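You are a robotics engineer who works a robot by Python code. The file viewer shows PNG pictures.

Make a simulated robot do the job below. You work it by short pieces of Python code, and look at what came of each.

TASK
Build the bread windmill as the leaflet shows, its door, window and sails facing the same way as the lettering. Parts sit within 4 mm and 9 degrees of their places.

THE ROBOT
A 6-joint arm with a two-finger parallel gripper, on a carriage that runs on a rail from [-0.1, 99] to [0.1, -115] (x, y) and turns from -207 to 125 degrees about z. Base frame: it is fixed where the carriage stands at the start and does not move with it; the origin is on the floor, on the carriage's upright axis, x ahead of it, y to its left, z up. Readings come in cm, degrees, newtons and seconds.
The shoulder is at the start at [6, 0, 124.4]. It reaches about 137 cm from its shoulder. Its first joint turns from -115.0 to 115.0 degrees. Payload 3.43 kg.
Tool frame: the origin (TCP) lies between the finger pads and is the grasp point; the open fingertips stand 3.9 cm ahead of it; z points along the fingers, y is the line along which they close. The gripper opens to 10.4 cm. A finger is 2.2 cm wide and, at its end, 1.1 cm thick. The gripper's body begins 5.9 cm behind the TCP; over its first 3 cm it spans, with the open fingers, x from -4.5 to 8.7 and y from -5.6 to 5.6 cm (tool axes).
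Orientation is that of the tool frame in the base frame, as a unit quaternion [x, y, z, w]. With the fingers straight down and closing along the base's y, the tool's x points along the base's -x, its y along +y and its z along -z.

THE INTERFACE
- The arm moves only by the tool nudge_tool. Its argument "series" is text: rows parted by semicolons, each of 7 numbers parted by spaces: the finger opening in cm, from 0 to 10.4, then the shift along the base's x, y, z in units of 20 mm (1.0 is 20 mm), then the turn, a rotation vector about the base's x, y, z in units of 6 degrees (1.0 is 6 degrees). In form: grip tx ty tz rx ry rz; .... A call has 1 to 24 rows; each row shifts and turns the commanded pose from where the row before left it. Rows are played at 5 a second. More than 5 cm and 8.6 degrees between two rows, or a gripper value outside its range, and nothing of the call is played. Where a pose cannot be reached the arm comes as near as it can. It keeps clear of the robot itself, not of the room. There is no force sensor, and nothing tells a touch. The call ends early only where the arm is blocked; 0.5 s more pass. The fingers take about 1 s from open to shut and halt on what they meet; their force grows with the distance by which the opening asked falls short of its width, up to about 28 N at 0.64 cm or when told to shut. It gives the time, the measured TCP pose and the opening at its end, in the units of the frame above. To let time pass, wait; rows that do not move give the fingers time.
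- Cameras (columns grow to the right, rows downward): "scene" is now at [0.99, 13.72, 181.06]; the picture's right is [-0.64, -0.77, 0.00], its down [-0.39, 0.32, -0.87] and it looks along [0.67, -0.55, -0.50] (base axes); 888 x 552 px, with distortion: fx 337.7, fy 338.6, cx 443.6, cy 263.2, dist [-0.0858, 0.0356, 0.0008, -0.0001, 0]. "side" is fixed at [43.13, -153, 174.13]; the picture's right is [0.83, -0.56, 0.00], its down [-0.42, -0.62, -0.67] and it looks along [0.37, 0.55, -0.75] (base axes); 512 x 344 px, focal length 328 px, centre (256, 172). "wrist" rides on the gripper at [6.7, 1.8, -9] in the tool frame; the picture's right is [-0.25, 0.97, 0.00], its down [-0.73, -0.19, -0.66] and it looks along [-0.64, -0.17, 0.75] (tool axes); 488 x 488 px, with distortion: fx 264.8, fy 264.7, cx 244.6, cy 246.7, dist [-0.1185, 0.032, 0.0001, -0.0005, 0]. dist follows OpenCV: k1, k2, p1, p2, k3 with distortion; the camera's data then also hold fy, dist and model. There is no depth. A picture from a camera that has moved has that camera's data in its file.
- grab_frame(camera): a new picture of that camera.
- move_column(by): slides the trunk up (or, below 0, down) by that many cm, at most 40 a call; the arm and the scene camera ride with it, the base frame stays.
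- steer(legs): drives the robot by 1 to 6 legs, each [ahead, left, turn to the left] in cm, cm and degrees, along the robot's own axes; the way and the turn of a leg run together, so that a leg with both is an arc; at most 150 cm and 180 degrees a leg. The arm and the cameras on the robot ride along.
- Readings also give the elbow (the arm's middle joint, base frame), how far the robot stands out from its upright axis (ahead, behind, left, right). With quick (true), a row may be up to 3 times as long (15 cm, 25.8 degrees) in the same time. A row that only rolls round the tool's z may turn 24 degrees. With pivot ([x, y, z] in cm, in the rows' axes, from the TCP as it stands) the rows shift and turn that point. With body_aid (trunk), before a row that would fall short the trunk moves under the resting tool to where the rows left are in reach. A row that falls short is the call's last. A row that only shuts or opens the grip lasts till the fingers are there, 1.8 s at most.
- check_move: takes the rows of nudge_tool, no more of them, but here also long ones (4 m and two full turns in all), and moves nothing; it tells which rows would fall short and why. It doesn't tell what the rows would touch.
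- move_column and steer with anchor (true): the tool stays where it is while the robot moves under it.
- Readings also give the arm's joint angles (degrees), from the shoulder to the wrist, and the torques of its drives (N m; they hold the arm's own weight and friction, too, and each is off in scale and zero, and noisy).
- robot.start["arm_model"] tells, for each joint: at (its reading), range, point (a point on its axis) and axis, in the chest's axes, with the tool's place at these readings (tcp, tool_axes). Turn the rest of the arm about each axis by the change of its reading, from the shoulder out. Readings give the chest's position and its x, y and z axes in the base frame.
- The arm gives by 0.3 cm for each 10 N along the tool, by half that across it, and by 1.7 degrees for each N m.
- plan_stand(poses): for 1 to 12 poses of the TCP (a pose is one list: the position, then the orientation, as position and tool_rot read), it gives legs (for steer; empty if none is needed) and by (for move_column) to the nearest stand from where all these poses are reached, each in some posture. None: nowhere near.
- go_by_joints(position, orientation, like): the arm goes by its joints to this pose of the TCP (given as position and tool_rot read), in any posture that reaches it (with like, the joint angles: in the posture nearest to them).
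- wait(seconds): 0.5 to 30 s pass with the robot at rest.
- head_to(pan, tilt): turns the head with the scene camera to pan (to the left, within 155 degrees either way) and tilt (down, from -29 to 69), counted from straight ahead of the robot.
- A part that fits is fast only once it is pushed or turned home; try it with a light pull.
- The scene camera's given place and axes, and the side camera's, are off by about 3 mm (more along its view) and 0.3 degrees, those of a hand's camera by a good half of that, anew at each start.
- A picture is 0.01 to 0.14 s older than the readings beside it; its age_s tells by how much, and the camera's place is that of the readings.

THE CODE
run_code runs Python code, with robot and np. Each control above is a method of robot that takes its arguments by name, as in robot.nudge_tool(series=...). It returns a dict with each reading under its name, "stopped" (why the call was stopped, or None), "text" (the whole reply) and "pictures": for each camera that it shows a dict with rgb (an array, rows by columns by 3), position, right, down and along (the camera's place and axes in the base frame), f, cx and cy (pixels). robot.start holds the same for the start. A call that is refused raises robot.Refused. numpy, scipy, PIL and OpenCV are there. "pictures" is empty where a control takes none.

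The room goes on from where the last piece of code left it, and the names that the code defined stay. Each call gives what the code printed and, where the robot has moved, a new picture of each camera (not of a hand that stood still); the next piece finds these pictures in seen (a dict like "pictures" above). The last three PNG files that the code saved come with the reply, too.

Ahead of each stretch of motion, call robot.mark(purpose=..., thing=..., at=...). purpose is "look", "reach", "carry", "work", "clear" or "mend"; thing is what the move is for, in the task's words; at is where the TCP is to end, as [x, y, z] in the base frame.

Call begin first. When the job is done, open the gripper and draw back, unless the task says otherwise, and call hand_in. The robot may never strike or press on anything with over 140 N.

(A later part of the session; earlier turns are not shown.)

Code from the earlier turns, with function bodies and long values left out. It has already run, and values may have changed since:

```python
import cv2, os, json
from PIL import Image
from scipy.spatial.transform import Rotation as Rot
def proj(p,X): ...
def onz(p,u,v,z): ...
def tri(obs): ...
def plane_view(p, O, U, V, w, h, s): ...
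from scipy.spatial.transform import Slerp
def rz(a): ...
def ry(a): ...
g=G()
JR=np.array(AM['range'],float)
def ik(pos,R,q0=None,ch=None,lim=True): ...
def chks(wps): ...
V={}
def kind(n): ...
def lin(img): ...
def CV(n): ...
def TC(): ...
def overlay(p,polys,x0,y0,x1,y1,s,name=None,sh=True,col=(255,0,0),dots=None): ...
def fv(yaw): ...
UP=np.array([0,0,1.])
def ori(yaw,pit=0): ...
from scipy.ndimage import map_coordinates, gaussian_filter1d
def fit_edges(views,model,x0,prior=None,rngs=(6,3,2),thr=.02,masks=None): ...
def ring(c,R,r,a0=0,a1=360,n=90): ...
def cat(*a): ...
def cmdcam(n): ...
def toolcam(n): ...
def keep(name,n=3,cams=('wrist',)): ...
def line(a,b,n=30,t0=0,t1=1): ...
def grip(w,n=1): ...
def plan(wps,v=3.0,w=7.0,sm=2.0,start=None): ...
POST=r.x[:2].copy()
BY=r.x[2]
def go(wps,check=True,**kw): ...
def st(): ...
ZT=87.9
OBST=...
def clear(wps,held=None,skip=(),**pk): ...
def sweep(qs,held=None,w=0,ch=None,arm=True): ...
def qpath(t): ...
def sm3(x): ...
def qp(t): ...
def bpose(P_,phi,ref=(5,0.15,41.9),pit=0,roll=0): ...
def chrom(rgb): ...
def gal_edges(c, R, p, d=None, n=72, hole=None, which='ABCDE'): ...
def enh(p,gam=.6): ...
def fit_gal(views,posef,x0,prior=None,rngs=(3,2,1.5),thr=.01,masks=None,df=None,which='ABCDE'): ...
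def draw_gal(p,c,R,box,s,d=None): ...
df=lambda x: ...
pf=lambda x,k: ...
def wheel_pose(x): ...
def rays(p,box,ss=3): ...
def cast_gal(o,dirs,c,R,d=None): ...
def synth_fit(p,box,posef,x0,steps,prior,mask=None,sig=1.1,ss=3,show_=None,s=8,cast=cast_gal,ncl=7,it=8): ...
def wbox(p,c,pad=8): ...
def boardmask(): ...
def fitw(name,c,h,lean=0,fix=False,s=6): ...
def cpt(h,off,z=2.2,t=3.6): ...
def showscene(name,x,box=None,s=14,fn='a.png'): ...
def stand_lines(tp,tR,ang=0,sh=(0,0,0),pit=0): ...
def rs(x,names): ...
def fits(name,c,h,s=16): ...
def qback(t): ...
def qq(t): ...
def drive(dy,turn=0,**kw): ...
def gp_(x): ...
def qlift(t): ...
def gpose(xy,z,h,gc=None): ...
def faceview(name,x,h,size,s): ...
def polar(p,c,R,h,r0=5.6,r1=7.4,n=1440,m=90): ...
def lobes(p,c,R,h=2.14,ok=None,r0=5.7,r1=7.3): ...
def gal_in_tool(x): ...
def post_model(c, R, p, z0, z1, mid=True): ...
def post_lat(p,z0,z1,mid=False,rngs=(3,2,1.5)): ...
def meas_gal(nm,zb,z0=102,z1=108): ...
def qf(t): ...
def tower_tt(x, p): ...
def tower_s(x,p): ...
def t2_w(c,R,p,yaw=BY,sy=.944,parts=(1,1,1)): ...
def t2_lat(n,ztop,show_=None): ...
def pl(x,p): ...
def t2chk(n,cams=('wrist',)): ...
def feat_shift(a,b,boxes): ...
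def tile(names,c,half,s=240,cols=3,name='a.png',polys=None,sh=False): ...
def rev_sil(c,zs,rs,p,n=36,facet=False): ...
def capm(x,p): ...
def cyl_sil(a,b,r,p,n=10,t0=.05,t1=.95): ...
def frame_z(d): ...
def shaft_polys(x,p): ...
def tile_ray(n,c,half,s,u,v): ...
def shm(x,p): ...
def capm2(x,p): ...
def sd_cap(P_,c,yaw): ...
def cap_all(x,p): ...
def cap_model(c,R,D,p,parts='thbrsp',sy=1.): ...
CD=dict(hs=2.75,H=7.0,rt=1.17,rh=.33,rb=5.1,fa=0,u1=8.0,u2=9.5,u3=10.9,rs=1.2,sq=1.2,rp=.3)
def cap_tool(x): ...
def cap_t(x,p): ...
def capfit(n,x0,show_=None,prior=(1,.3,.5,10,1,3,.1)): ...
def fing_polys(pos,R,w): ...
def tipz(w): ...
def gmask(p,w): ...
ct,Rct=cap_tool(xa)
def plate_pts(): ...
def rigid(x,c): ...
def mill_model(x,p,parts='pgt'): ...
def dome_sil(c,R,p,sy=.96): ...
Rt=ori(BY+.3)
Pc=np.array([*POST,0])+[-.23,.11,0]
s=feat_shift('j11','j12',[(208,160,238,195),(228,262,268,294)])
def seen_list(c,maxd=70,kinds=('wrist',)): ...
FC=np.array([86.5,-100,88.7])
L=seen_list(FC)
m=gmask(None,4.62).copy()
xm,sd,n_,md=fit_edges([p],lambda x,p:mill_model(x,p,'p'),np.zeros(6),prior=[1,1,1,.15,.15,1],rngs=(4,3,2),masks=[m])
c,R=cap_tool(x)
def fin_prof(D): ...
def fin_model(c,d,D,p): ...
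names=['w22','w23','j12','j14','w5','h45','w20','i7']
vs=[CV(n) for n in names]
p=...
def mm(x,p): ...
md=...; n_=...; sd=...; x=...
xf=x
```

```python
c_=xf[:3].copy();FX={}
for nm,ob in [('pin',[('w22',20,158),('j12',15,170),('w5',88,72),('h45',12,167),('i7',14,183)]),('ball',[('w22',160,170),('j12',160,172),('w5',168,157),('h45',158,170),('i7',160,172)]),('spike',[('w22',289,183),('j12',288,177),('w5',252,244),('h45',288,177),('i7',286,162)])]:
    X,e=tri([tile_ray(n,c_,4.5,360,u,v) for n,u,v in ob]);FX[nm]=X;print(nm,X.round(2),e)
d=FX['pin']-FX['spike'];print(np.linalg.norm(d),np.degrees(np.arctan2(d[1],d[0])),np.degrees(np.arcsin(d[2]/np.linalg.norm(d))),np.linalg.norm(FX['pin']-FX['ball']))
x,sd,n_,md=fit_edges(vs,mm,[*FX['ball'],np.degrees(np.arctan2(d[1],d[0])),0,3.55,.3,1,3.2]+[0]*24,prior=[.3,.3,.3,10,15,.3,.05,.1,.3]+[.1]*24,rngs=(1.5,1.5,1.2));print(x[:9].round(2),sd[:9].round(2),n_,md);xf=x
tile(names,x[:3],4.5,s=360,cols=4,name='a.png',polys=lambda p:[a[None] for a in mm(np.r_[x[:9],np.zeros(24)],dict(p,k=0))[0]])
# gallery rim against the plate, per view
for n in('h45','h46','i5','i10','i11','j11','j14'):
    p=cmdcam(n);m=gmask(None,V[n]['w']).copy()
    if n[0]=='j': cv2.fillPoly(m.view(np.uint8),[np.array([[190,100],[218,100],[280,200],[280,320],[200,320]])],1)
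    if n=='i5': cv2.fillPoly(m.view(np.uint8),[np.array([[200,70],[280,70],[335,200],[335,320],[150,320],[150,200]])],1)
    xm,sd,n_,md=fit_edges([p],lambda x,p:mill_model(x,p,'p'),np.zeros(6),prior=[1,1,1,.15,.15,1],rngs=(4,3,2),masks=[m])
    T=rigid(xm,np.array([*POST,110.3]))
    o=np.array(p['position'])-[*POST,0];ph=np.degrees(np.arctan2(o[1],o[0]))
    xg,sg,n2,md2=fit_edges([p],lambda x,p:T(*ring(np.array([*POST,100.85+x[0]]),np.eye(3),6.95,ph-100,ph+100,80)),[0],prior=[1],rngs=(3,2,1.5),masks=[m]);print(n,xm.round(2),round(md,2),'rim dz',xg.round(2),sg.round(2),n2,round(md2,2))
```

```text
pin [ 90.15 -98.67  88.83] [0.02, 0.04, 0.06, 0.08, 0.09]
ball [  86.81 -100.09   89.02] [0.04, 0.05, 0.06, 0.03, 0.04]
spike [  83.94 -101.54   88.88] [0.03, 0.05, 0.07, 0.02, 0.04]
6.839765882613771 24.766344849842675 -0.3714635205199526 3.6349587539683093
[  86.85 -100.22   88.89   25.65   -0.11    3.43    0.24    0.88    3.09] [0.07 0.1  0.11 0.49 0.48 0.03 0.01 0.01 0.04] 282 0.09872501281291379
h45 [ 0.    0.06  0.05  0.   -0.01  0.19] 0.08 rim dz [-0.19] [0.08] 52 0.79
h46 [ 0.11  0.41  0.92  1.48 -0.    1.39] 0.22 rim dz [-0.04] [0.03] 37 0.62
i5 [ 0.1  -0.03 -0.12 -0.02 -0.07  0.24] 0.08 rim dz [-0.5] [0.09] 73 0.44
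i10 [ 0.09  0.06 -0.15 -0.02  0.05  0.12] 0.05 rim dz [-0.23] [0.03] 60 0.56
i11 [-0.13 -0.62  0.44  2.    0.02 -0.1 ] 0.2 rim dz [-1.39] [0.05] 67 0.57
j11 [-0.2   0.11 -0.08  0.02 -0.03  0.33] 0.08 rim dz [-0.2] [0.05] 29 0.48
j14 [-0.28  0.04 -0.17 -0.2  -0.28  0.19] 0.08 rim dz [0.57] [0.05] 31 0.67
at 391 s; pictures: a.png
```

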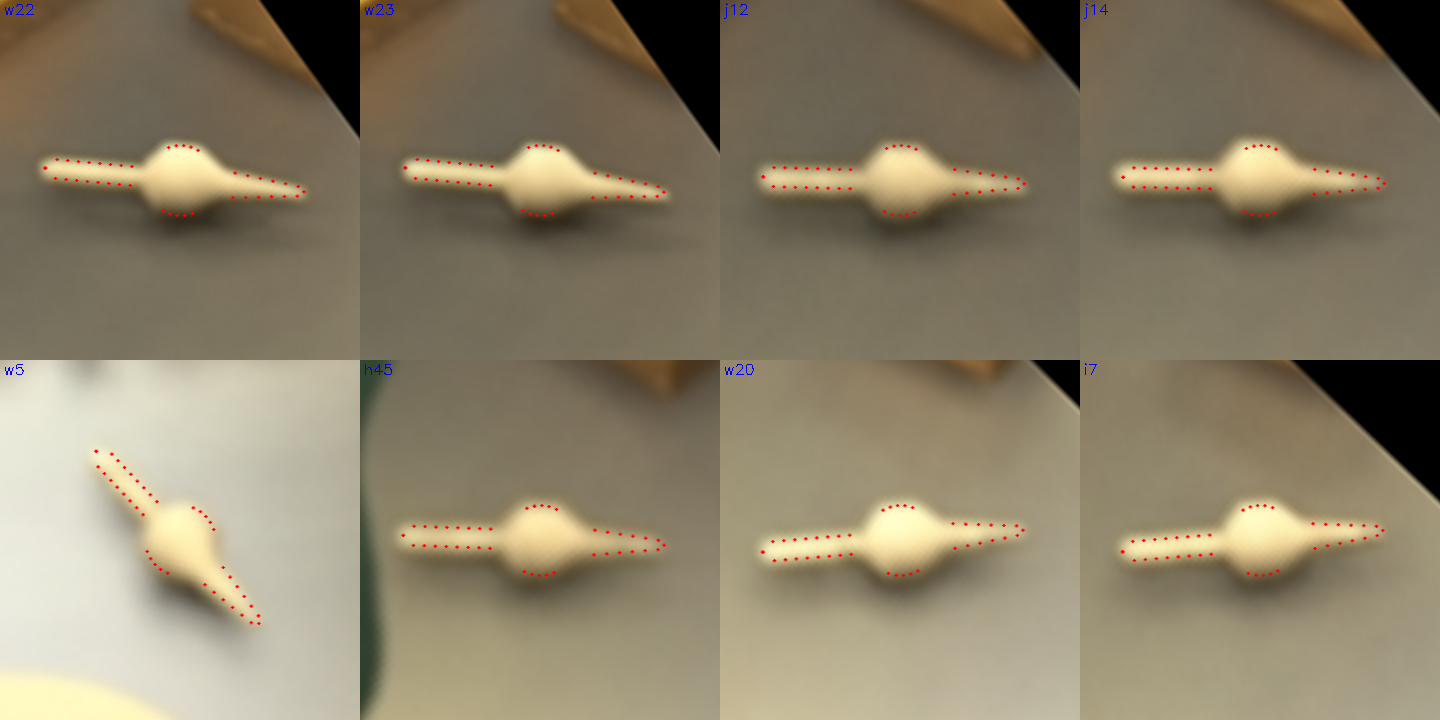

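```python
CAPB=np.array([*POST,110.1]);OBST['cap']=lambda P_:sd_cap(P_,CAPB+[0,0,.15],BY+180)
FB=np.array([86.85,-100.2,88.82]);FY=25.6
Rf=ori(FY);Gf=FB-.3*fv(FY);Gf[2]=ZT+.17+tipz(2.7)
robot.mark(purpose='clear',thing='cap',at=[75.5,-67.4,119.5])
go([(g.pos+[-.3,0,3.5],None,4.6,1.8),(np.array([75.4,-67.4,119.5]),None,4.6,2.5)],sm=1.5)
robot.mark(purpose='reach',thing='finial',at=Gf.round(2).tolist())
drive(-33.5)
wps=[(np.array([84,-100.5,103]),Rf,3.4,3),(Gf+UP*4.5,Rf,2.9,2.2)]
clear(wps);go(wps);st()
keep('k1',3,('wrist','scene','side'))
```

```text
t 392.2 pos [75.54, -67.27, 119.52] err [0.14 0.13 0.02] rot err [ 0.34  0.03 -0.14] grip 4.62 J [19.0, 25.4, 0.0, 100.8, 0.2, 54.1, -30.1] stopped None
drive [0.29, -77.0, -0.1] [75.54, -100.97, 119.5] None 4.62 
12 rows; clearance {'table': (3.28, 3.4), 'ears': (3.77, 3.1), 'holder': (3.24, 3.4)}
t 397.5 pos [86.65, -100.35, 94.94] err [ 0.07 -0.02 -0.12] rot err [-0.05  0.22 -0.06] grip 2.95 J [16.1, 44.7, 0.0, 97.3, -0.1, 38.1, -41.8] stopped None
tq [1.8, -67.65, 0.12, -8.57, -0.22, 0.06, 0.04]
k1 pic-cmd [-0.   -0.04 -0.11] [0.09 0.2  0.07]
at 397 s; pictures: scene, wrist, side
```

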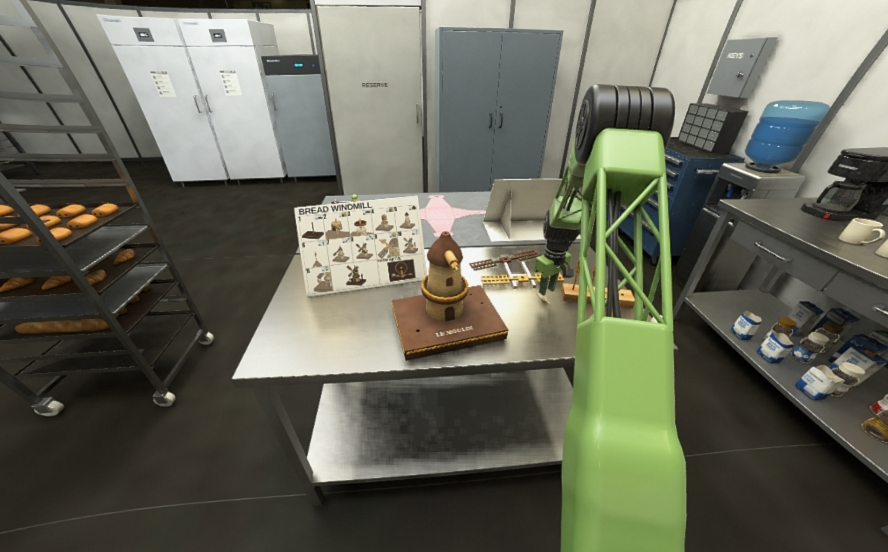

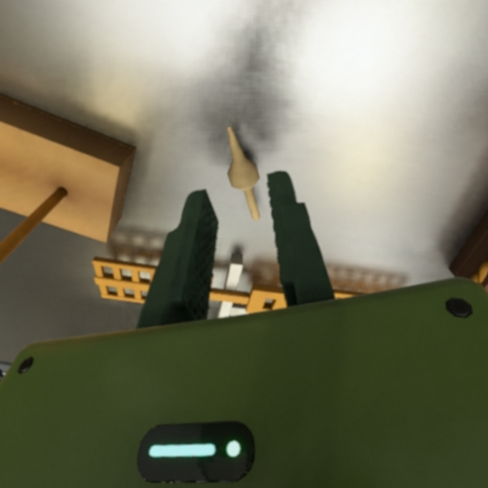

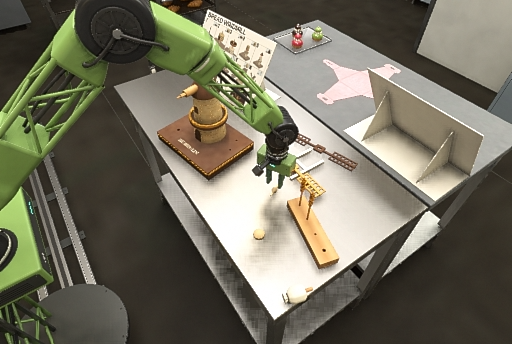

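```python
p=cmdcam('k1')
FP=dict(lp=3.5,rp=.26,rb=.92,ls=3.15)
def mm1(x,p): return fin_model(np.array([x[0],x[1],x[2]]),-(rz(x[3])@ry(-x[4])@[1.,0,0]),dict(lp=x[5],rp=x[6],rb=x[7],ls=x[8]),p)
x,sd,n_,md=fit_edges([p],mm1,[86.85,-100.2,88.92,25.6,0,3.5,.26,.92,3.15],prior=[1,1,.01,10,.01,.3,.1,.2,.3],rngs=(3,2,1.5));print(x.round(2),sd.round(2),n_,md);xk1=x
a=overlay(p,[a[None] for a in mm1(x,p)[0]],205,115,285,230,8,sh=False)
d=fv(x[3]);o=np.array(p['position'])-x[:3];l=np.cross(d,o);l/=np.linalg.norm(l)
b=plane_view(p,x[:3]-d*4.2-l*2,l,d,4,8.5,920/8.5)
Image.fromarray(np.hstack([a,cv2.resize(b,(b.shape[1],920))])).save('a.png')
```

```text
[  86.88 -100.18   88.92   24.86   -0.      3.49    0.24    1.      2.75] [0.04 0.02 0.01 0.14 0.01 0.05 0.01 0.01 0.05] 40 0.11839266845659158
at 397 s; pictures: a.png
```

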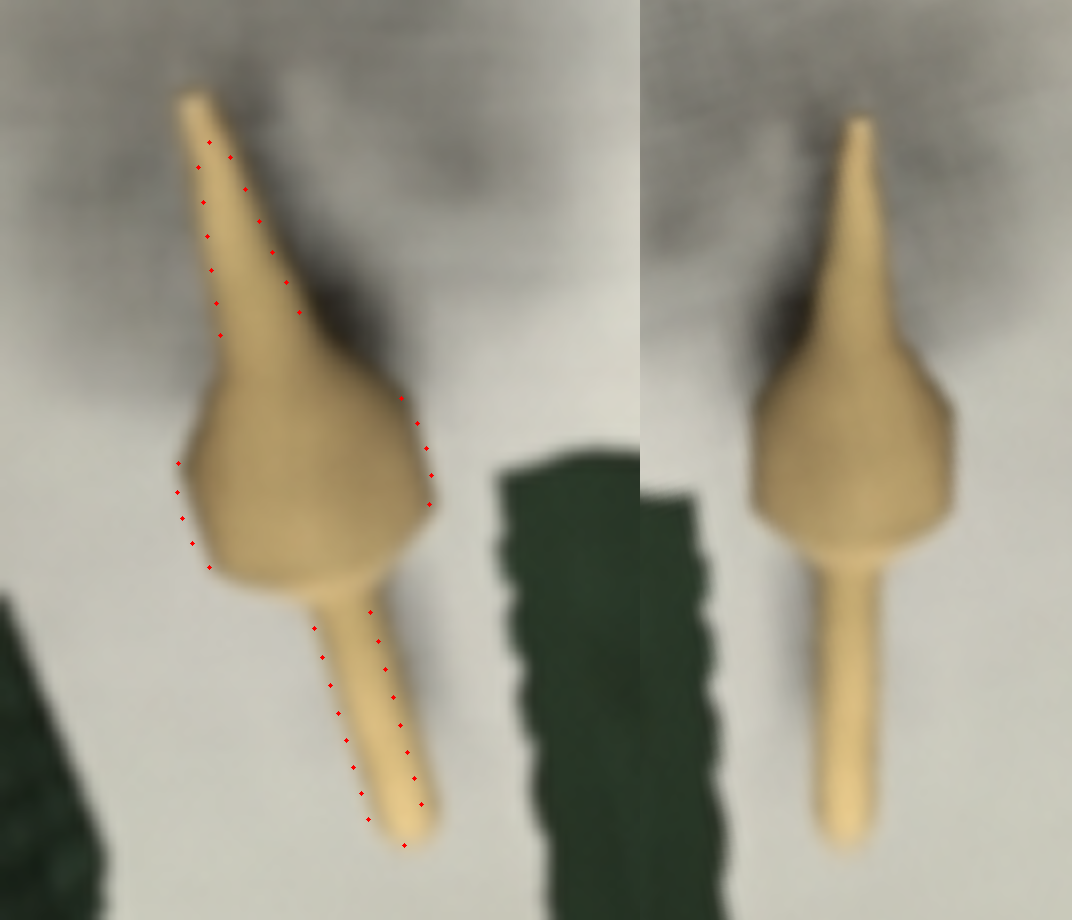

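```python
FY=25.8;Rf=ori(FY);FB=np.array([86.87,-100.15,88.85]);Gf=FB-.3*fv(FY);Gf[2]=ZT+.2+tipz(2.7)
go([(Gf+UP*1.8,Rf,2.9,1.4),(Gf,Rf,2.58,.7)],sm=1.5);st();keep('k2',3)
grip(1.62,2);st();keep('k3',3)
print('F',44*(g.last['grip_width']-1.62))
ims=[overlay(toolcam(n),[],190,110,310,270,6,sh=False) for n in('k2','k3')];Image.fromarray(np.hstack(ims)).save('a.png')
```

```text
t 399.0 pos [86.69, -100.33, 90.57] err [ 0.09 -0.05 -0.02] rot err [ 0.06  0.25 -0.26] grip 2.56 J [16.0, 47.4, 0.0, 97.9, -0.1, 34.8, -41.7] stopped None
tq [1.33, -69.79, -0.34, -8.21, -0.29, 0.1, 0.08]
k2 pic-cmd [ 0.26 -0.01  0.07] [ 0.15  0.12 -0.09]
t 399.7 pos [86.68, -100.32, 90.58] err [ 0.08 -0.04 -0.01] rot err [ 0.06  0.25 -0.26] grip 1.82 J [16.0, 47.4, 0.0, 97.9, -0.1, 34.8, -41.7] stopped None
tq [1.81, -68.25, 0.53, -7.96, -0.3, 0.1, 0.12]
k3 pic-cmd [ 0.25 -0.01  0.08] [ 0.15  0.12 -0.09]
F 8.799999999999997
at 400 s; pictures: scene, wrist, side, a.png
```

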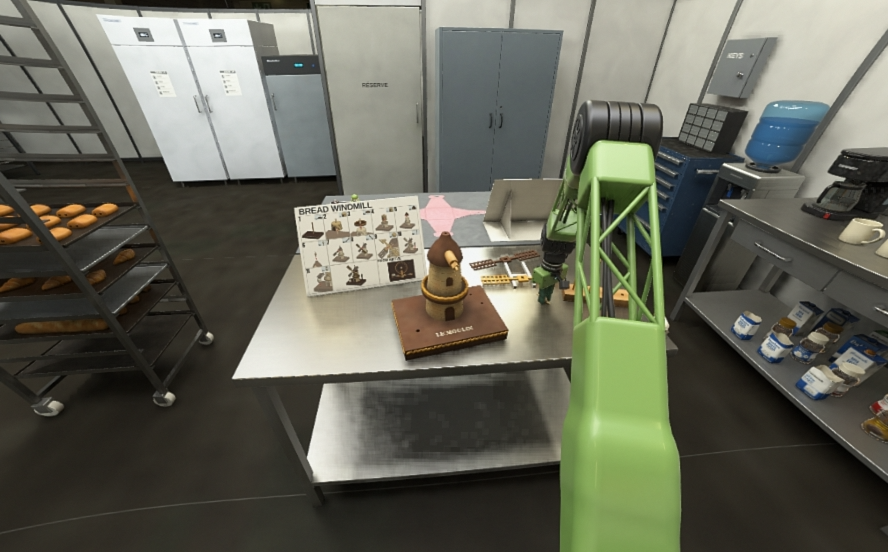

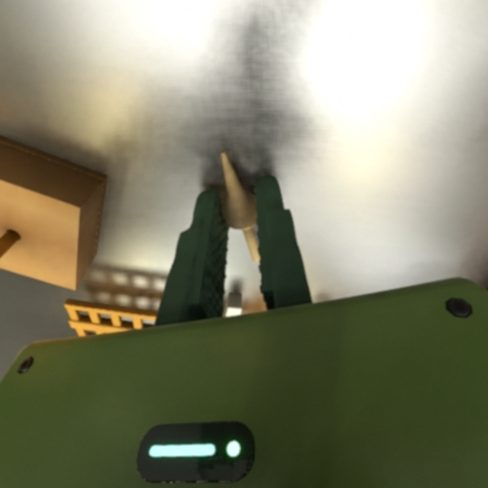

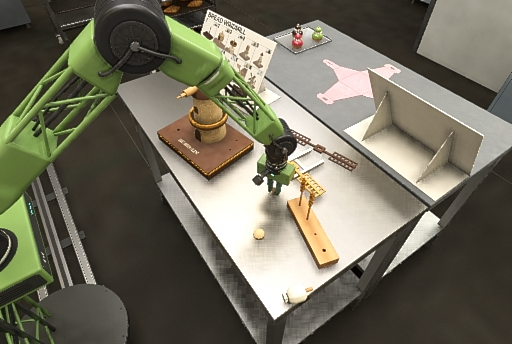

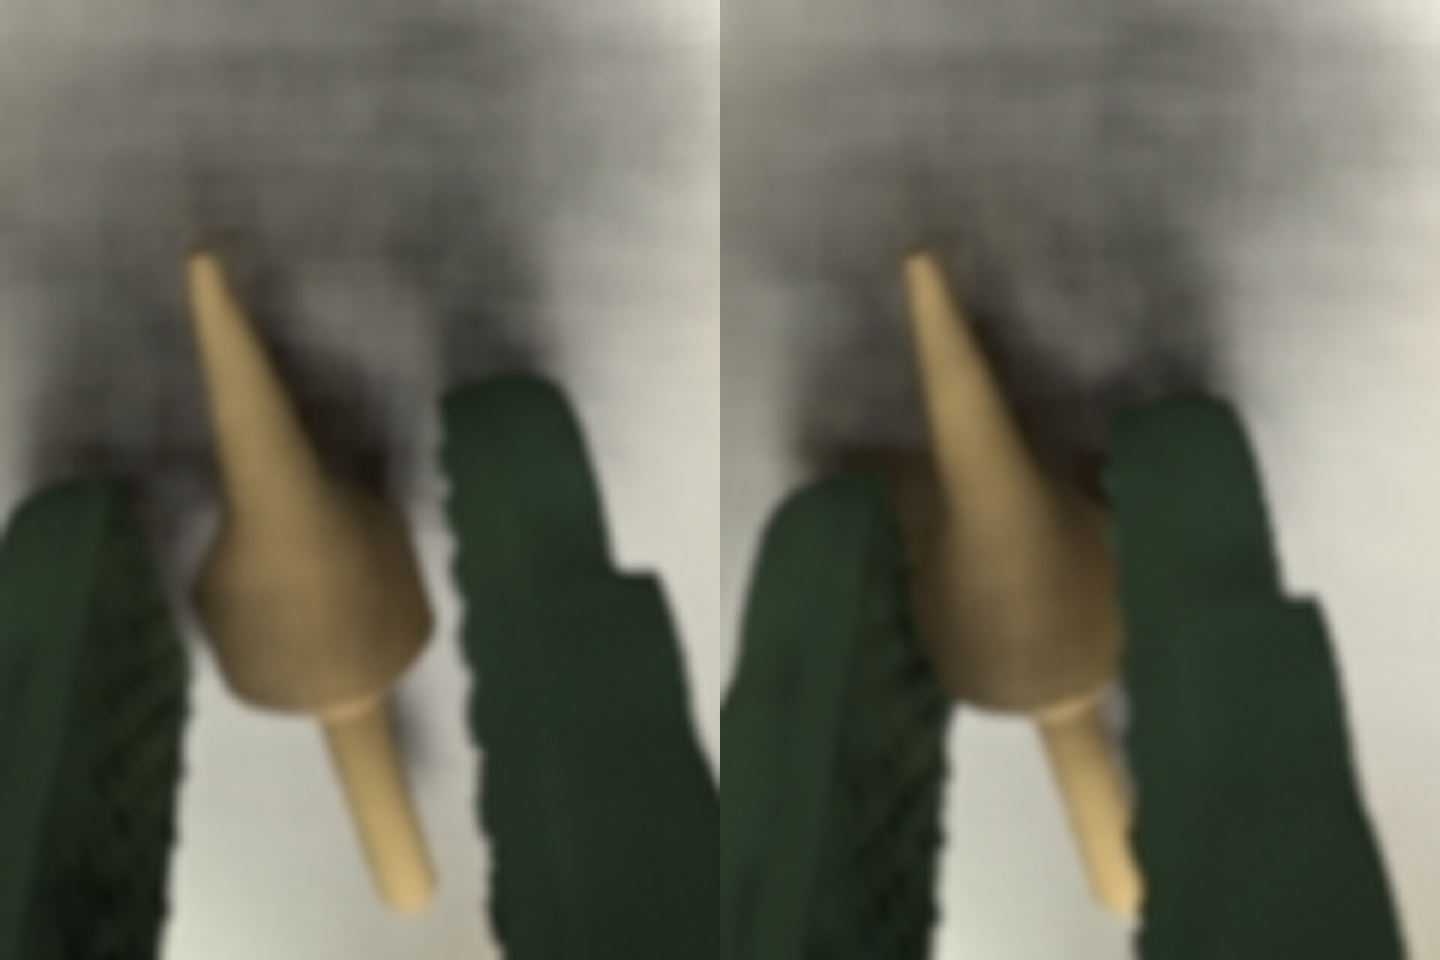

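```python
def camup(phi,pit=0):
    z=fv(phi)*np.cos(np.radians(pit))-UP*np.sin(np.radians(pit));x=fv(phi)*np.sin(np.radians(pit))+UP*np.cos(np.radians(pit));return np.c_[x,np.cross(z,x),z]
def handpts(w):
    t=tipz(w)
    P_=[[x,s*(w/2+y),z] for s in(-1,1) for x in(-1.1,1.1) for y,z in((0,t),(1.1,t),(0,t-1.4),(1.1,t-1.4),(1.5,t-3),(0,t-3.9),(1.7,-2),(1.8,-5.9))]
    P_+=[[x,y,z] for x in(-2.3,2.3) for y in(-5.6,-2.8,0,2.8,5.6) for z in(-5.9,-8.5,-11)]
    P_+=[[-4.5,y,z] for y in(-2,0,2) for z in(-6.5,-9,-11)]
    P_+=[[x,y,z] for x in(5,8.7) for y in(0,3.6) for z in(-7.3,-11.5)]
    P_+=[[r_*np.cos(a),r_*np.sin(a),z] for a in np.linspace(0,2*np.pi,12,endpoint=False) for z,r_ in((-12,4),(-15,4.2),(-18,6),(-21.5,6.5),(-25,6))]
    return np.array(P_,float)
def jtrace(wps,every=2,**pk):
    q=np.array(g.last['joint angles'],float);ps=plan(wps,**pk);out=[]
    for i,(p,R,w) in enumerate(ps):
        q,e=ik(p,R,q);out.append(q)
        if i%every==0 or i==len(ps)-1: print(i,p.round(1),q[[0,1,3,4,5,6]].round(),'' if e<.05 else 'ERR %.2f'%e)
    return out
p=toolcam('k2')
def mt(x,p): return fin_model(np.array([x[0],x[1],x[2]]),rz(x[3])@ry(x[4])@[1.,0,0],dict(lp=x[5],rp=x[6],rb=x[7],ls=x[8]),p)
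x,sd,n_,md=fit_edges([p],mt,[-.15,0,1.75,0,0,3.5,.28,.97,3.15],prior=[1,1,.01,10,.01,.1,.1,.05,.1],rngs=(3,2,1.5));print(x.round(2),sd.round(2),n_,md)
overlay(p,[a[None] for a in mt(x,p)[0]],190,140,310,280,6,'a.png',sh=False)
BT=np.array([-.2,0,1.75]);Ru=camup(100);HF=np.array([BT+[u,0,0] for u in(-3.5,-2,0,2,3.2)])
TOP=np.array([*POST,117.55]);Pa=TOP+UP*(3.5+2.2)-Ru@BT-fv(100)*4.5
sl=Slerp([0,1],Rot.from_matrix([Rf,Ru]))
wps=[(Gf+UP*5,Rf,None,2),(np.array([85.5,-94,110]),sl(.38).as_matrix(),None,3),(np.array([83.5,-80,122.5]),sl(.85).as_matrix(),None,3),(Pa,Ru,None,2.4)]
clear(wps,held=HF,sm=3);qs=jtrace(wps,sm=3);sweep(qs,HF,1.8);print(chks(wps))
```

```text
[-0.23  0.06  1.75 -0.7   0.    3.31  0.32  0.97  3.17] [0.04 0.   0.01 0.12 0.01 0.04 0.01 0.01 0.04] 37 0.1230824078903584
25 rows; clearance {'table': (0.4, 0.0), 'ears': (3.8, 0.0), 'holder': (3.52, 0.1), 'cap': (3.7, 6.0)}
0 [  86.6 -100.3   91. ] [ 16.  47.  98.  -0.  35. -42.] 
2 [  86.6 -100.2   93.5] [ 16.  46.  97.   0.  37. -42.] 
4 [ 86.4 -99.4  97.4] [ 16.  44.  94.   2.  47. -39.] 
6 [ 86.2 -97.7 101.4] [ 16.  44.  89.   5.  62. -32.] 
8 [ 85.9 -96.  105.4] [ 16.  45.  84.  10.  76. -25.] 
10 [ 85.5 -94.1 109.2] [ 16.  45.  80.  15.  88. -16.] 
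12 [ 85.1 -91.3 112.4] [16. 46. 78. 22. 98. -7.] 
14 [ 84.7 -88.2 115.2] [ 16.  45.  79.  31. 104.   3.] 
16 [ 84.2 -85.  118. ] [ 15.  45.  81.  41. 108.  14.] 
18 [ 83.8 -81.9 120.8] [ 15.  43.  85.  51. 109.  24.] 
20 [ 83.4 -78.1 122.6] [ 14.  42.  90.  61. 108.  33.] 
22 [ 83.1 -74.  123.3] [ 12.  40.  95.  70. 106.  39.] 
24 [ 82.9 -72.4 123.4] [ 11.  40.  97.  74. 104.  41.] 
{'table': (0.7, 0), 'base': (14.0, 0), 'post': (8.5, 24), 't2': (9.3, 22), 'ears': (3.8, 0), 'holder': (3.5, 0), 'cap': (3.7, 24)}
every row is in reach
at 400 s; pictures: scene, wrist, side, a.png
```

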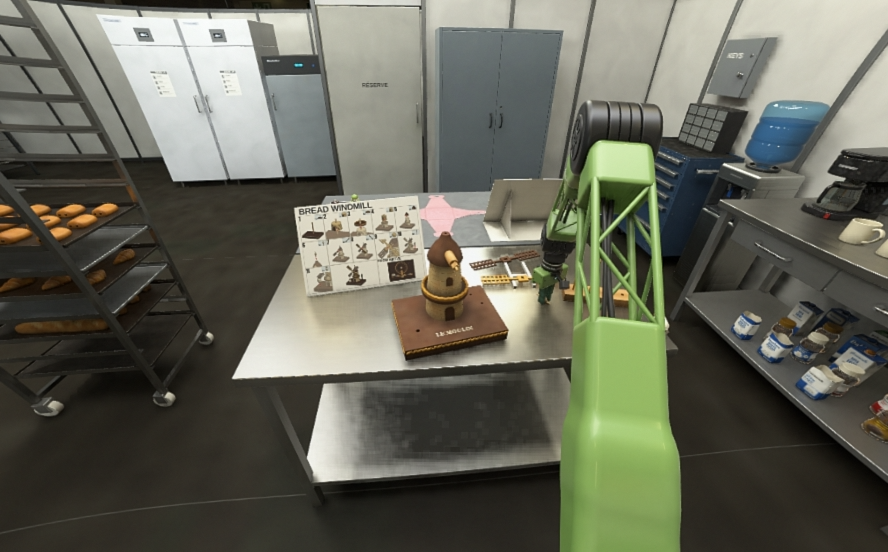

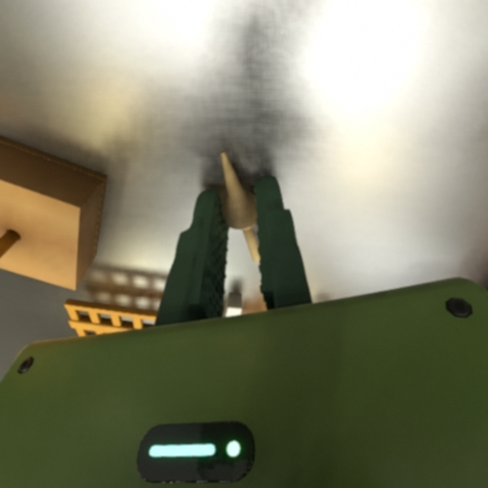

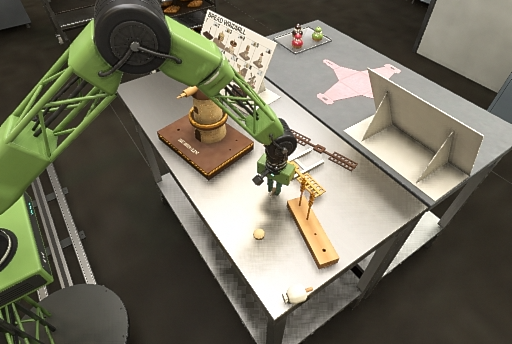

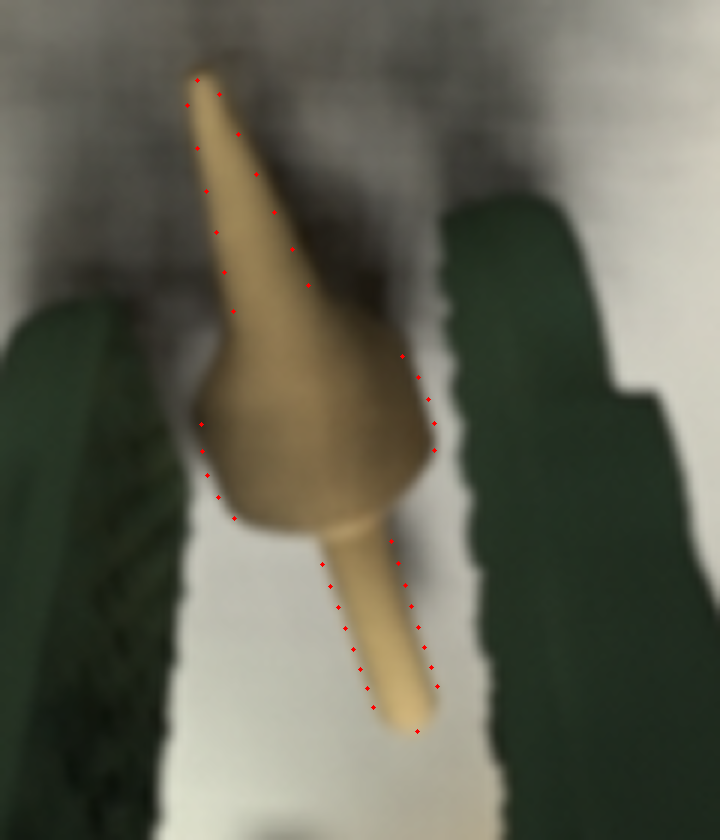

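```python
robot.mark(purpose='carry',thing='finial',at=(TOP+UP*1.0-Ru@BT).round(2).tolist())
Pa=TOP-Ru@np.array([-5.7,-2.1,6.0])
wps=[(Gf+UP*5,Rf,None,2),(np.array([86,-94,110]),sl(.38).as_matrix(),None,3),(np.array([85.3,-80,122.5]),sl(.85).as_matrix(),None,3),(Pa,Ru,None,2.4)]
go(wps,sm=3);st()
keep('k4',4,('wrist','scene','side'))
p=cmdcam('k4')
overlay(enh(p,.7),[a[None] for a in np.vstack([cap_model(CAPB,rz(BY+180),CD,p,'thrsp')[0],dome_sil(CAPB,np.eye(3),p,1)[0]])],100,120,340,330,4,'a.png',sh=False)
```

```text
t 405.6 pos [85.06, -71.67, 123.33] err [0.09 0.15 0.08] rot err [ 0.06 -0.05  0.04] grip 1.82 J [10.8, 41.0, 0.0, 94.7, 74.6, 104.5, 42.2] stopped None
tq [1.97, -65.01, -0.02, -9.1, 0.41, 1.2, -0.02]
k4 pic-cmd [-0.    0.05  0.23] [ 0.02 -0.18 -0.11]
at 406 s; pictures: scene, wrist, side, a.png
```

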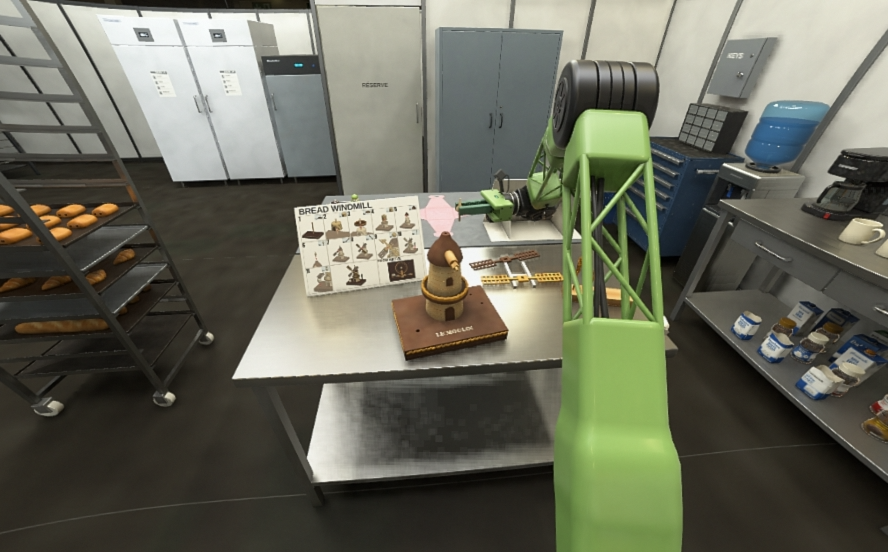

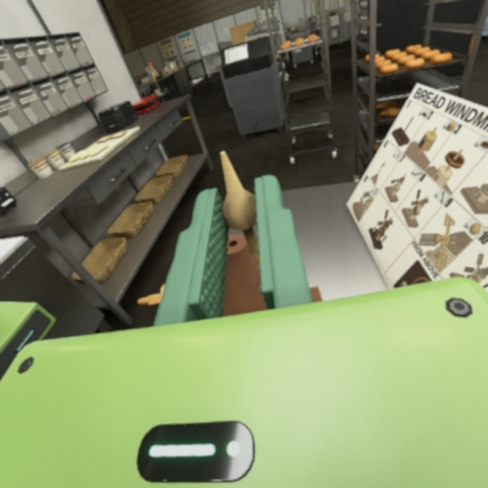

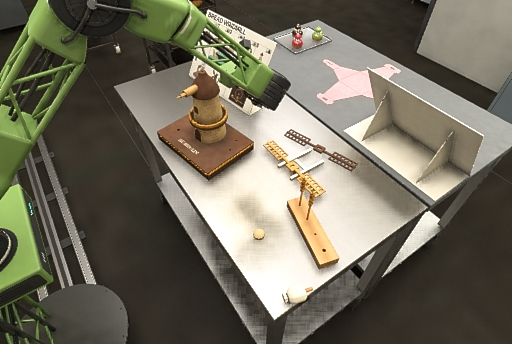

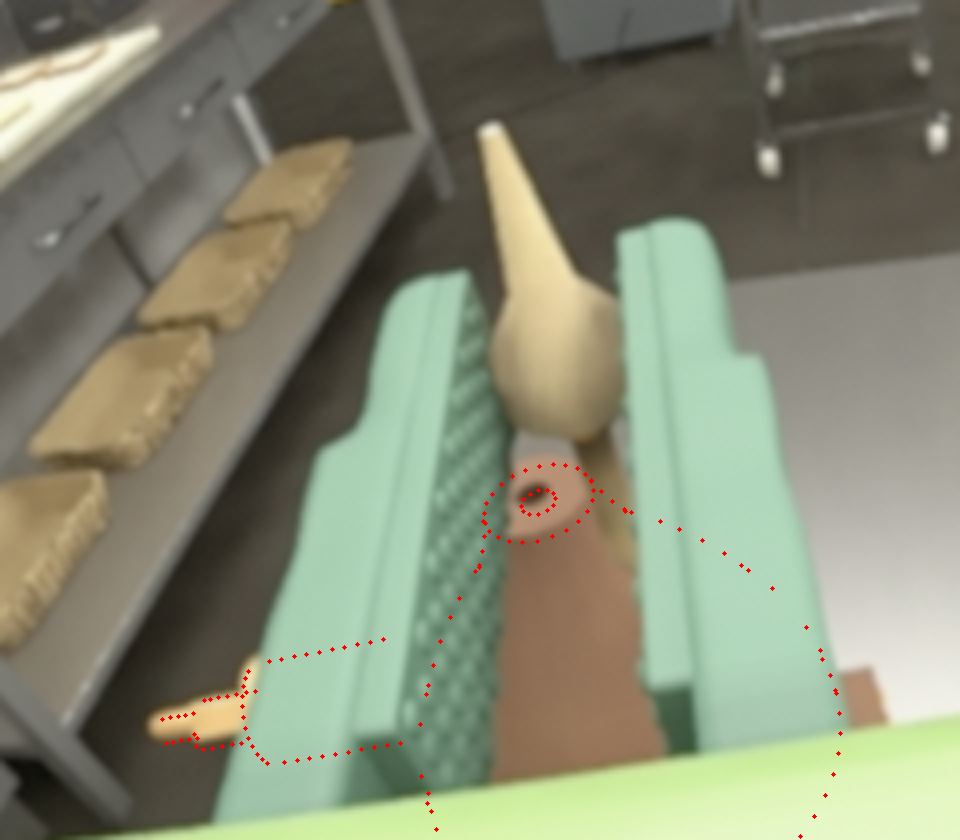

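```python
def dark_centre(p,c,rad,k=3.):
    """sub-pixel centroid of a dark hole near world point c"""
    u,v=proj(p,np.array([c]))[0];I=lin(p['rgb']).mean(2);yy,xx=np.mgrid[0:I.shape[0],0:I.shape[1]]
    S=cv2.GaussianBlur(I.astype(np.float32),(0,0),1);m=np.hypot(xx-u,yy-v)<k;i=np.argmin(np.where(m,S,9));v,u=np.unravel_index(i,I.shape);u=float(u);v=float(v)
    for _ in range(5):
        r=np.hypot(xx-u,yy-v);bg=np.median(I[(r>rad)&(r<rad+1.5)]);w=np.clip(bg-I,0,None)*np.clip(rad+.5-r,0,1);u=(w*xx).sum()/w.sum();v=(w*yy).sum()/w.sum()
    return u,v
p=cmdcam('k4');uw=dark_centre(p,TOP,5.5,5);print(uw,onz(p,*uw,117.55),onz(p,*uw,117.45))
obs=[(p,*uw)]
for n in('k4_scene','k4_side','k1_scene'):
    q=CV(n);uv=dark_centre(q,TOP,1.6,2);print(n,np.round(uv,2),proj(q,TOP[None])[0].round(2),onz(q,*uv,117.55).round(2));obs.append((q,*uv))
print(tri(obs))
tile(['k4_scene','k4_side','k1_scene'],np.array([*POST,118.]),8,s=480,cols=3,name='a.png',polys=[TOP[None]])
for n in('k4_scene','k4_side','k1_scene'):
    p=CV(n);d=np.array([*POST,0])-np.array(p['position'])*[1,1,0];d/=np.linalg.norm(d);l=np.array([-d[1],d[0],0])
    m2=lambda x,p:dome_sil(CAPB+l*x[0]+UP*x[1],rz(BY),p,1.)
    x2,sd2,n2,_=fit_edges([p],m2,[0,0],prior=[1,1],rngs=(2,1.5,1.5));print(n,x2.round(2),sd2.round(2),l.round(2))
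```

```text
(np.float64(232.1816077511471), np.float64(243.081956321174)) [ 81.64 -66.02 117.55] [ 81.59 -65.9  117.45]
k4_scene [445.09 232.76] [445.11 232.66] [ 81.8  -66.26 117.55]
k4_side [201.7   71.31] [201.79  70.89] [ 81.72 -66.47 117.55]
k1_scene [445.16 232.68] [445.07 232.66] [ 81.85 -66.3  117.55]
(array([ 81.75, -66.27, 117.59]), [0.14, 0.02, 0.14, 0.02])
k4_scene [ 0.07 -0.04] [0.02 0.03] [0.1 1.  0. ]
k4_side [-0.02 -0.05] [0.03 0.03] [-0.91  0.41  0.  ]
k1_scene [ 0.06 -0.01] [0.02 0.03] [0.1 1.  0. ]
at 406 s; pictures: a.png
```

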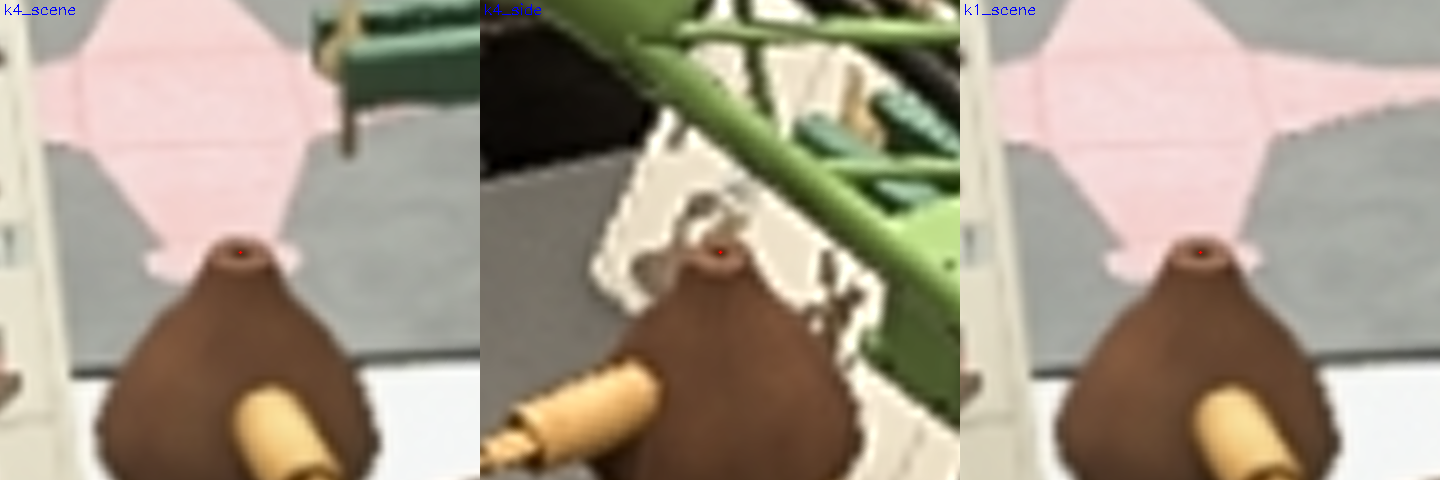

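```python
TOP=np.array([81.75,-66.25,117.55]);BT=np.array([-.2,.03,1.75])
Ph=TOP+UP*(3.45+.7)-Ru@BT
go([(Ph+UP*.8-fv(100)*.6,Ru,None,1.4),(Ph,Ru,None,.5)],sm=1.5);st()
keep('k5',6,('wrist','scene','side'))
p=toolcam('k5');hc=g.R.T@(TOP-g.pos);Fx=frame_z(np.array([1.,0,0]))
a=overlay(enh(p,.7),[a[None] for a in np.vstack([ring(hc,Fx,1.1,n=24)[0],ring(hc,Fx,.34,n=10)[0],ring(BT+[-3.45,0,0],Fx,.3,n=10)[0]])],215,215,285,305,10,sh=False)
b=overlay(enh(p,.7),[],215,215,285,305,10,sh=False);Image.fromarray(np.hstack([a,b])).save('a.png')
tile(['k5_scene','k5_side'],np.array([*POST,119.]),5,s=600,cols=2,name='b.png')
```

```text
t 407.4 pos [82.17, -67.93, 121.73] err [ 0.15  0.05 -0.17] rot err [ 0.01 -0.11 -0.02] grip 1.82 J [8.5, 39.6, 0.0, 100.4, 75.4, 101.9, 38.3] stopped None
tq [1.8, -63.1, -0.11, -8.57, 0.38, 1.17, -0.02]
k5 pic-cmd [0.18 0.   0.01] [ 0.06 -0.13 -0.13]
at 407 s; pictures: scene, wrist, side, a.png, b.png
```

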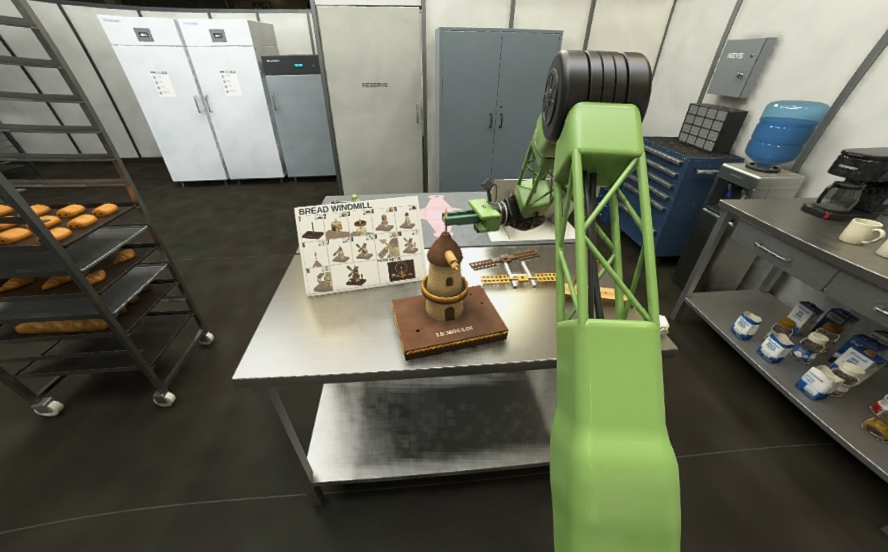

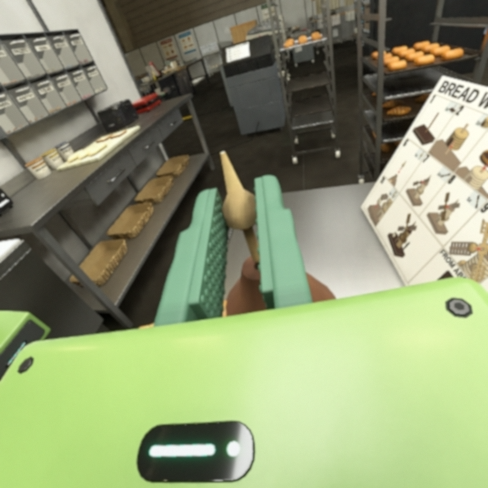

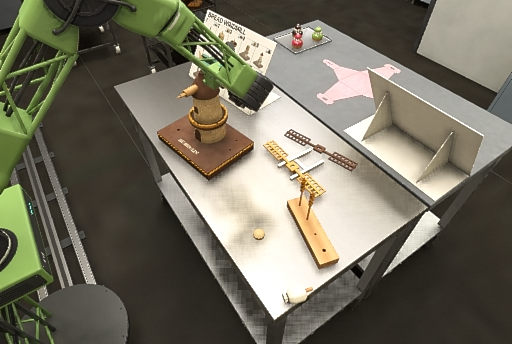

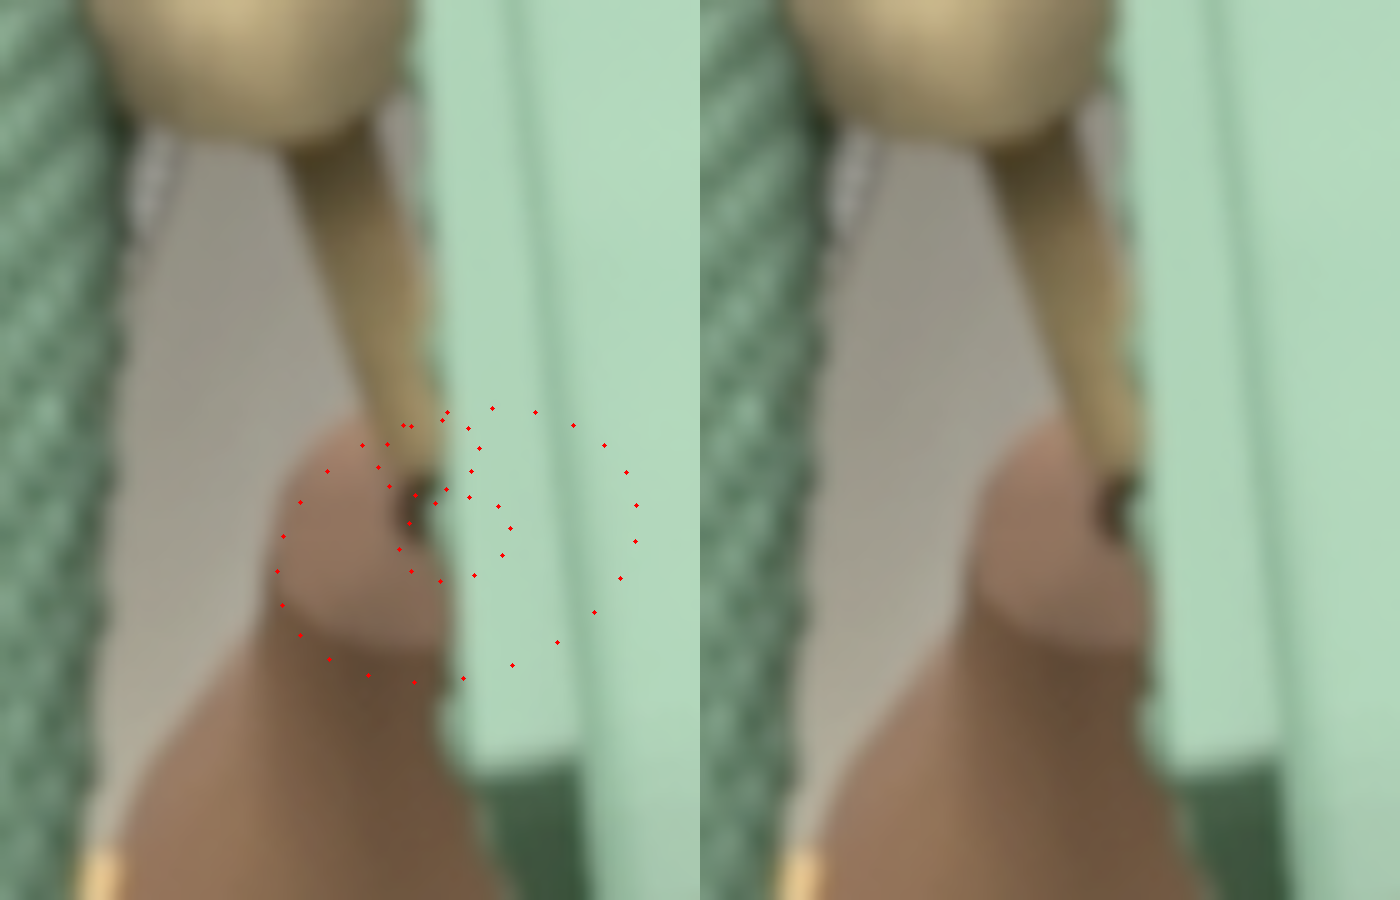

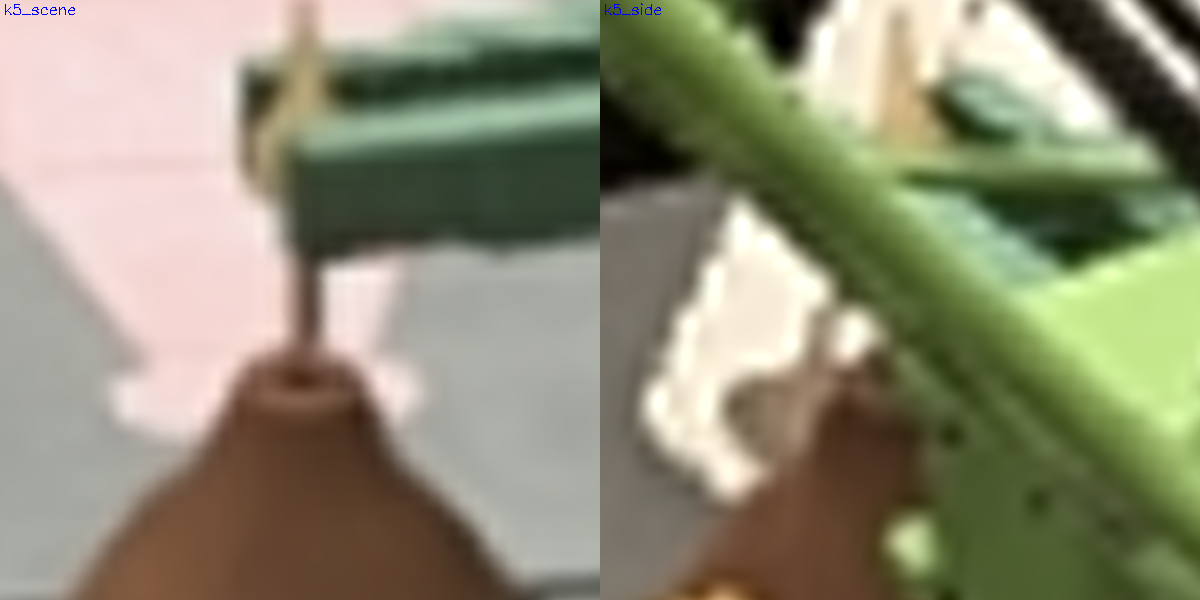

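```python
def lat_prof(p,c,zs,half=2.2,s=40):
    """vertical-plane profiles through point c, facing the camera; returns lateral axis (to the left), and images rows"""
    d=(c-np.array(p['position']))*[1,1,0];d/=np.linalg.norm(d);l=np.array([-d[1],d[0],0]);t=np.arange(-half,half,1/s);L=lin(p['rgb']);out=[]
    for z in zs:
        uv=proj(p,np.array([c[0],c[1],z])+t[:,None]*l);out.append(np.array([map_coordinates(L[...,k],[uv[:,1],uv[:,0]],order=3) for k in range(3)]).T)
    return t,l,np.array(out)
p=CV('k5_scene')
def cen(t,pr,rad):
    c=0
    for _ in range(4):
        a=pr[(t>c-rad-.3)&(t<c-rad)].mean();b=pr[(t>c+rad)&(t<c+rad+.3)].mean();bg=a+(b-a)*(t-c+rad+.15)/(2*rad+.3);w=np.clip(1-pr/bg,0,None)*(abs(t-c)<rad);c=(w*t).sum()/w.sum()
    return c
zs=np.array([119.5,119.3,119.1,118.9,118.7,118.5,117.9,117.7,117.3,117.1,116.9]);t,l,P_=lat_prof(p,TOP,zs,2.6)
for z,pr in zip(zs,P_): print(z,round(cen(t,pr[:,1],.75 if z>118.3 else 1.8),3))
print('hole',(onz(p,*dark_centre(p,TOP,1.4,2),117.55)-TOP)@l,l)
p=toolcam('k5');m=np.zeros((488,488),bool);m[:,258:]=1;m[:262,250:]=1
for xd in(-4.2,-4.35):
    x,sd,n_,md=fit_edges([enh(p,.7)],lambda x,p:ring(np.array([xd,x[0],x[1]]),Fx,1.09,n=48),[0,1.9],prior=[1,1],rngs=(2.5,2,1.5),masks=[m],thr=.008);print(xd,x.round(3),sd.round(3),n_,md)
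m=np.zeros((488,488),bool);m[:,256:]=1;m[:230]=1
for n in('k5','k3'):
    p=toolcam(n)
    def pinl(x,p):
        P_,T_=cyl_sil(np.array([-1.4,x[0],1.75]),np.array([-3.3,x[0],1.75]),.29,p,12);k=proj(p,P_)[:,0];k=np.arange(12) if k[0]<k[12] else np.arange(12,24);return P_[k],T_[k]
    print(n,fit_edges([enh(p,.7)],pinl,[0],prior=[1],rngs=(2,1.5),thr=.008))
```

```text
119.5 -0.132
119.3 -0.113
119.1 -0.114
118.9 -0.119
118.7 -0.122
118.5 -0.121
117.9 0.022
117.7 -0.011
117.3 -0.018
117.1 -0.024
116.9 -0.007
hole -0.051990893145497874 [0.1 1.  0. ]
-4.2 [0.01 1.89] [0.01 0.01] 18 0.053263972347646675
-4.35 [-0.04  2.04] [0.01 0.01] 18 0.0736241017987363
k5 (array([0.04]), array([0.01]), 12, 0.019926727028755857)
k3 (array([0.03]), array([0.01]), 12, 0.08084792321578035)
at 407 s; pictures: none, as the robot has not moved
```

```python
Ph=Ph+Ru@[0,-.03,.11]
go([(Ph-UP*.3,Ru,None,.3),(Ph-UP*1.6,Ru,None,.3)],sm=1);st()
keep('k6',4,('wrist','scene'))
BF=[(212,143,240,185),(226,190,254,228)]
print(feat_shift('k5','k6',BF))
a=overlay(enh(toolcam('k5'),.7),[],205,140,285,305,5,sh=False);b=overlay(enh(toolcam('k6'),.7),[],205,140,285,305,5,sh=False);Image.fromarray(np.hstack([a,b])).save('a.png')
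tile(['k5_scene','k6_scene'],np.array([*POST,120.]),6,s=600,cols=2,name='b.png')
```

```text
t 409.1 pos [82.14, -67.98, 120.4] err [ 0.16 -0.1   0.1 ] rot err [ 0.07 -0.17 -0.08] grip 1.82 J [8.6, 40.5, 0.0, 100.9, 75.1, 101.6, 36.9] stopped None
tq [1.44, -63.97, -0.15, -7.89, 0.27, 1.26, 0.04]
k6 pic-cmd [ 0.04 -0.3   0.08] [ 0.07 -0.2  -0.04]
[array([-0.06,  0.37]), array([ 0.02, -0.25])]
at 409 s; pictures: scene, wrist, side, a.png, b.png
```

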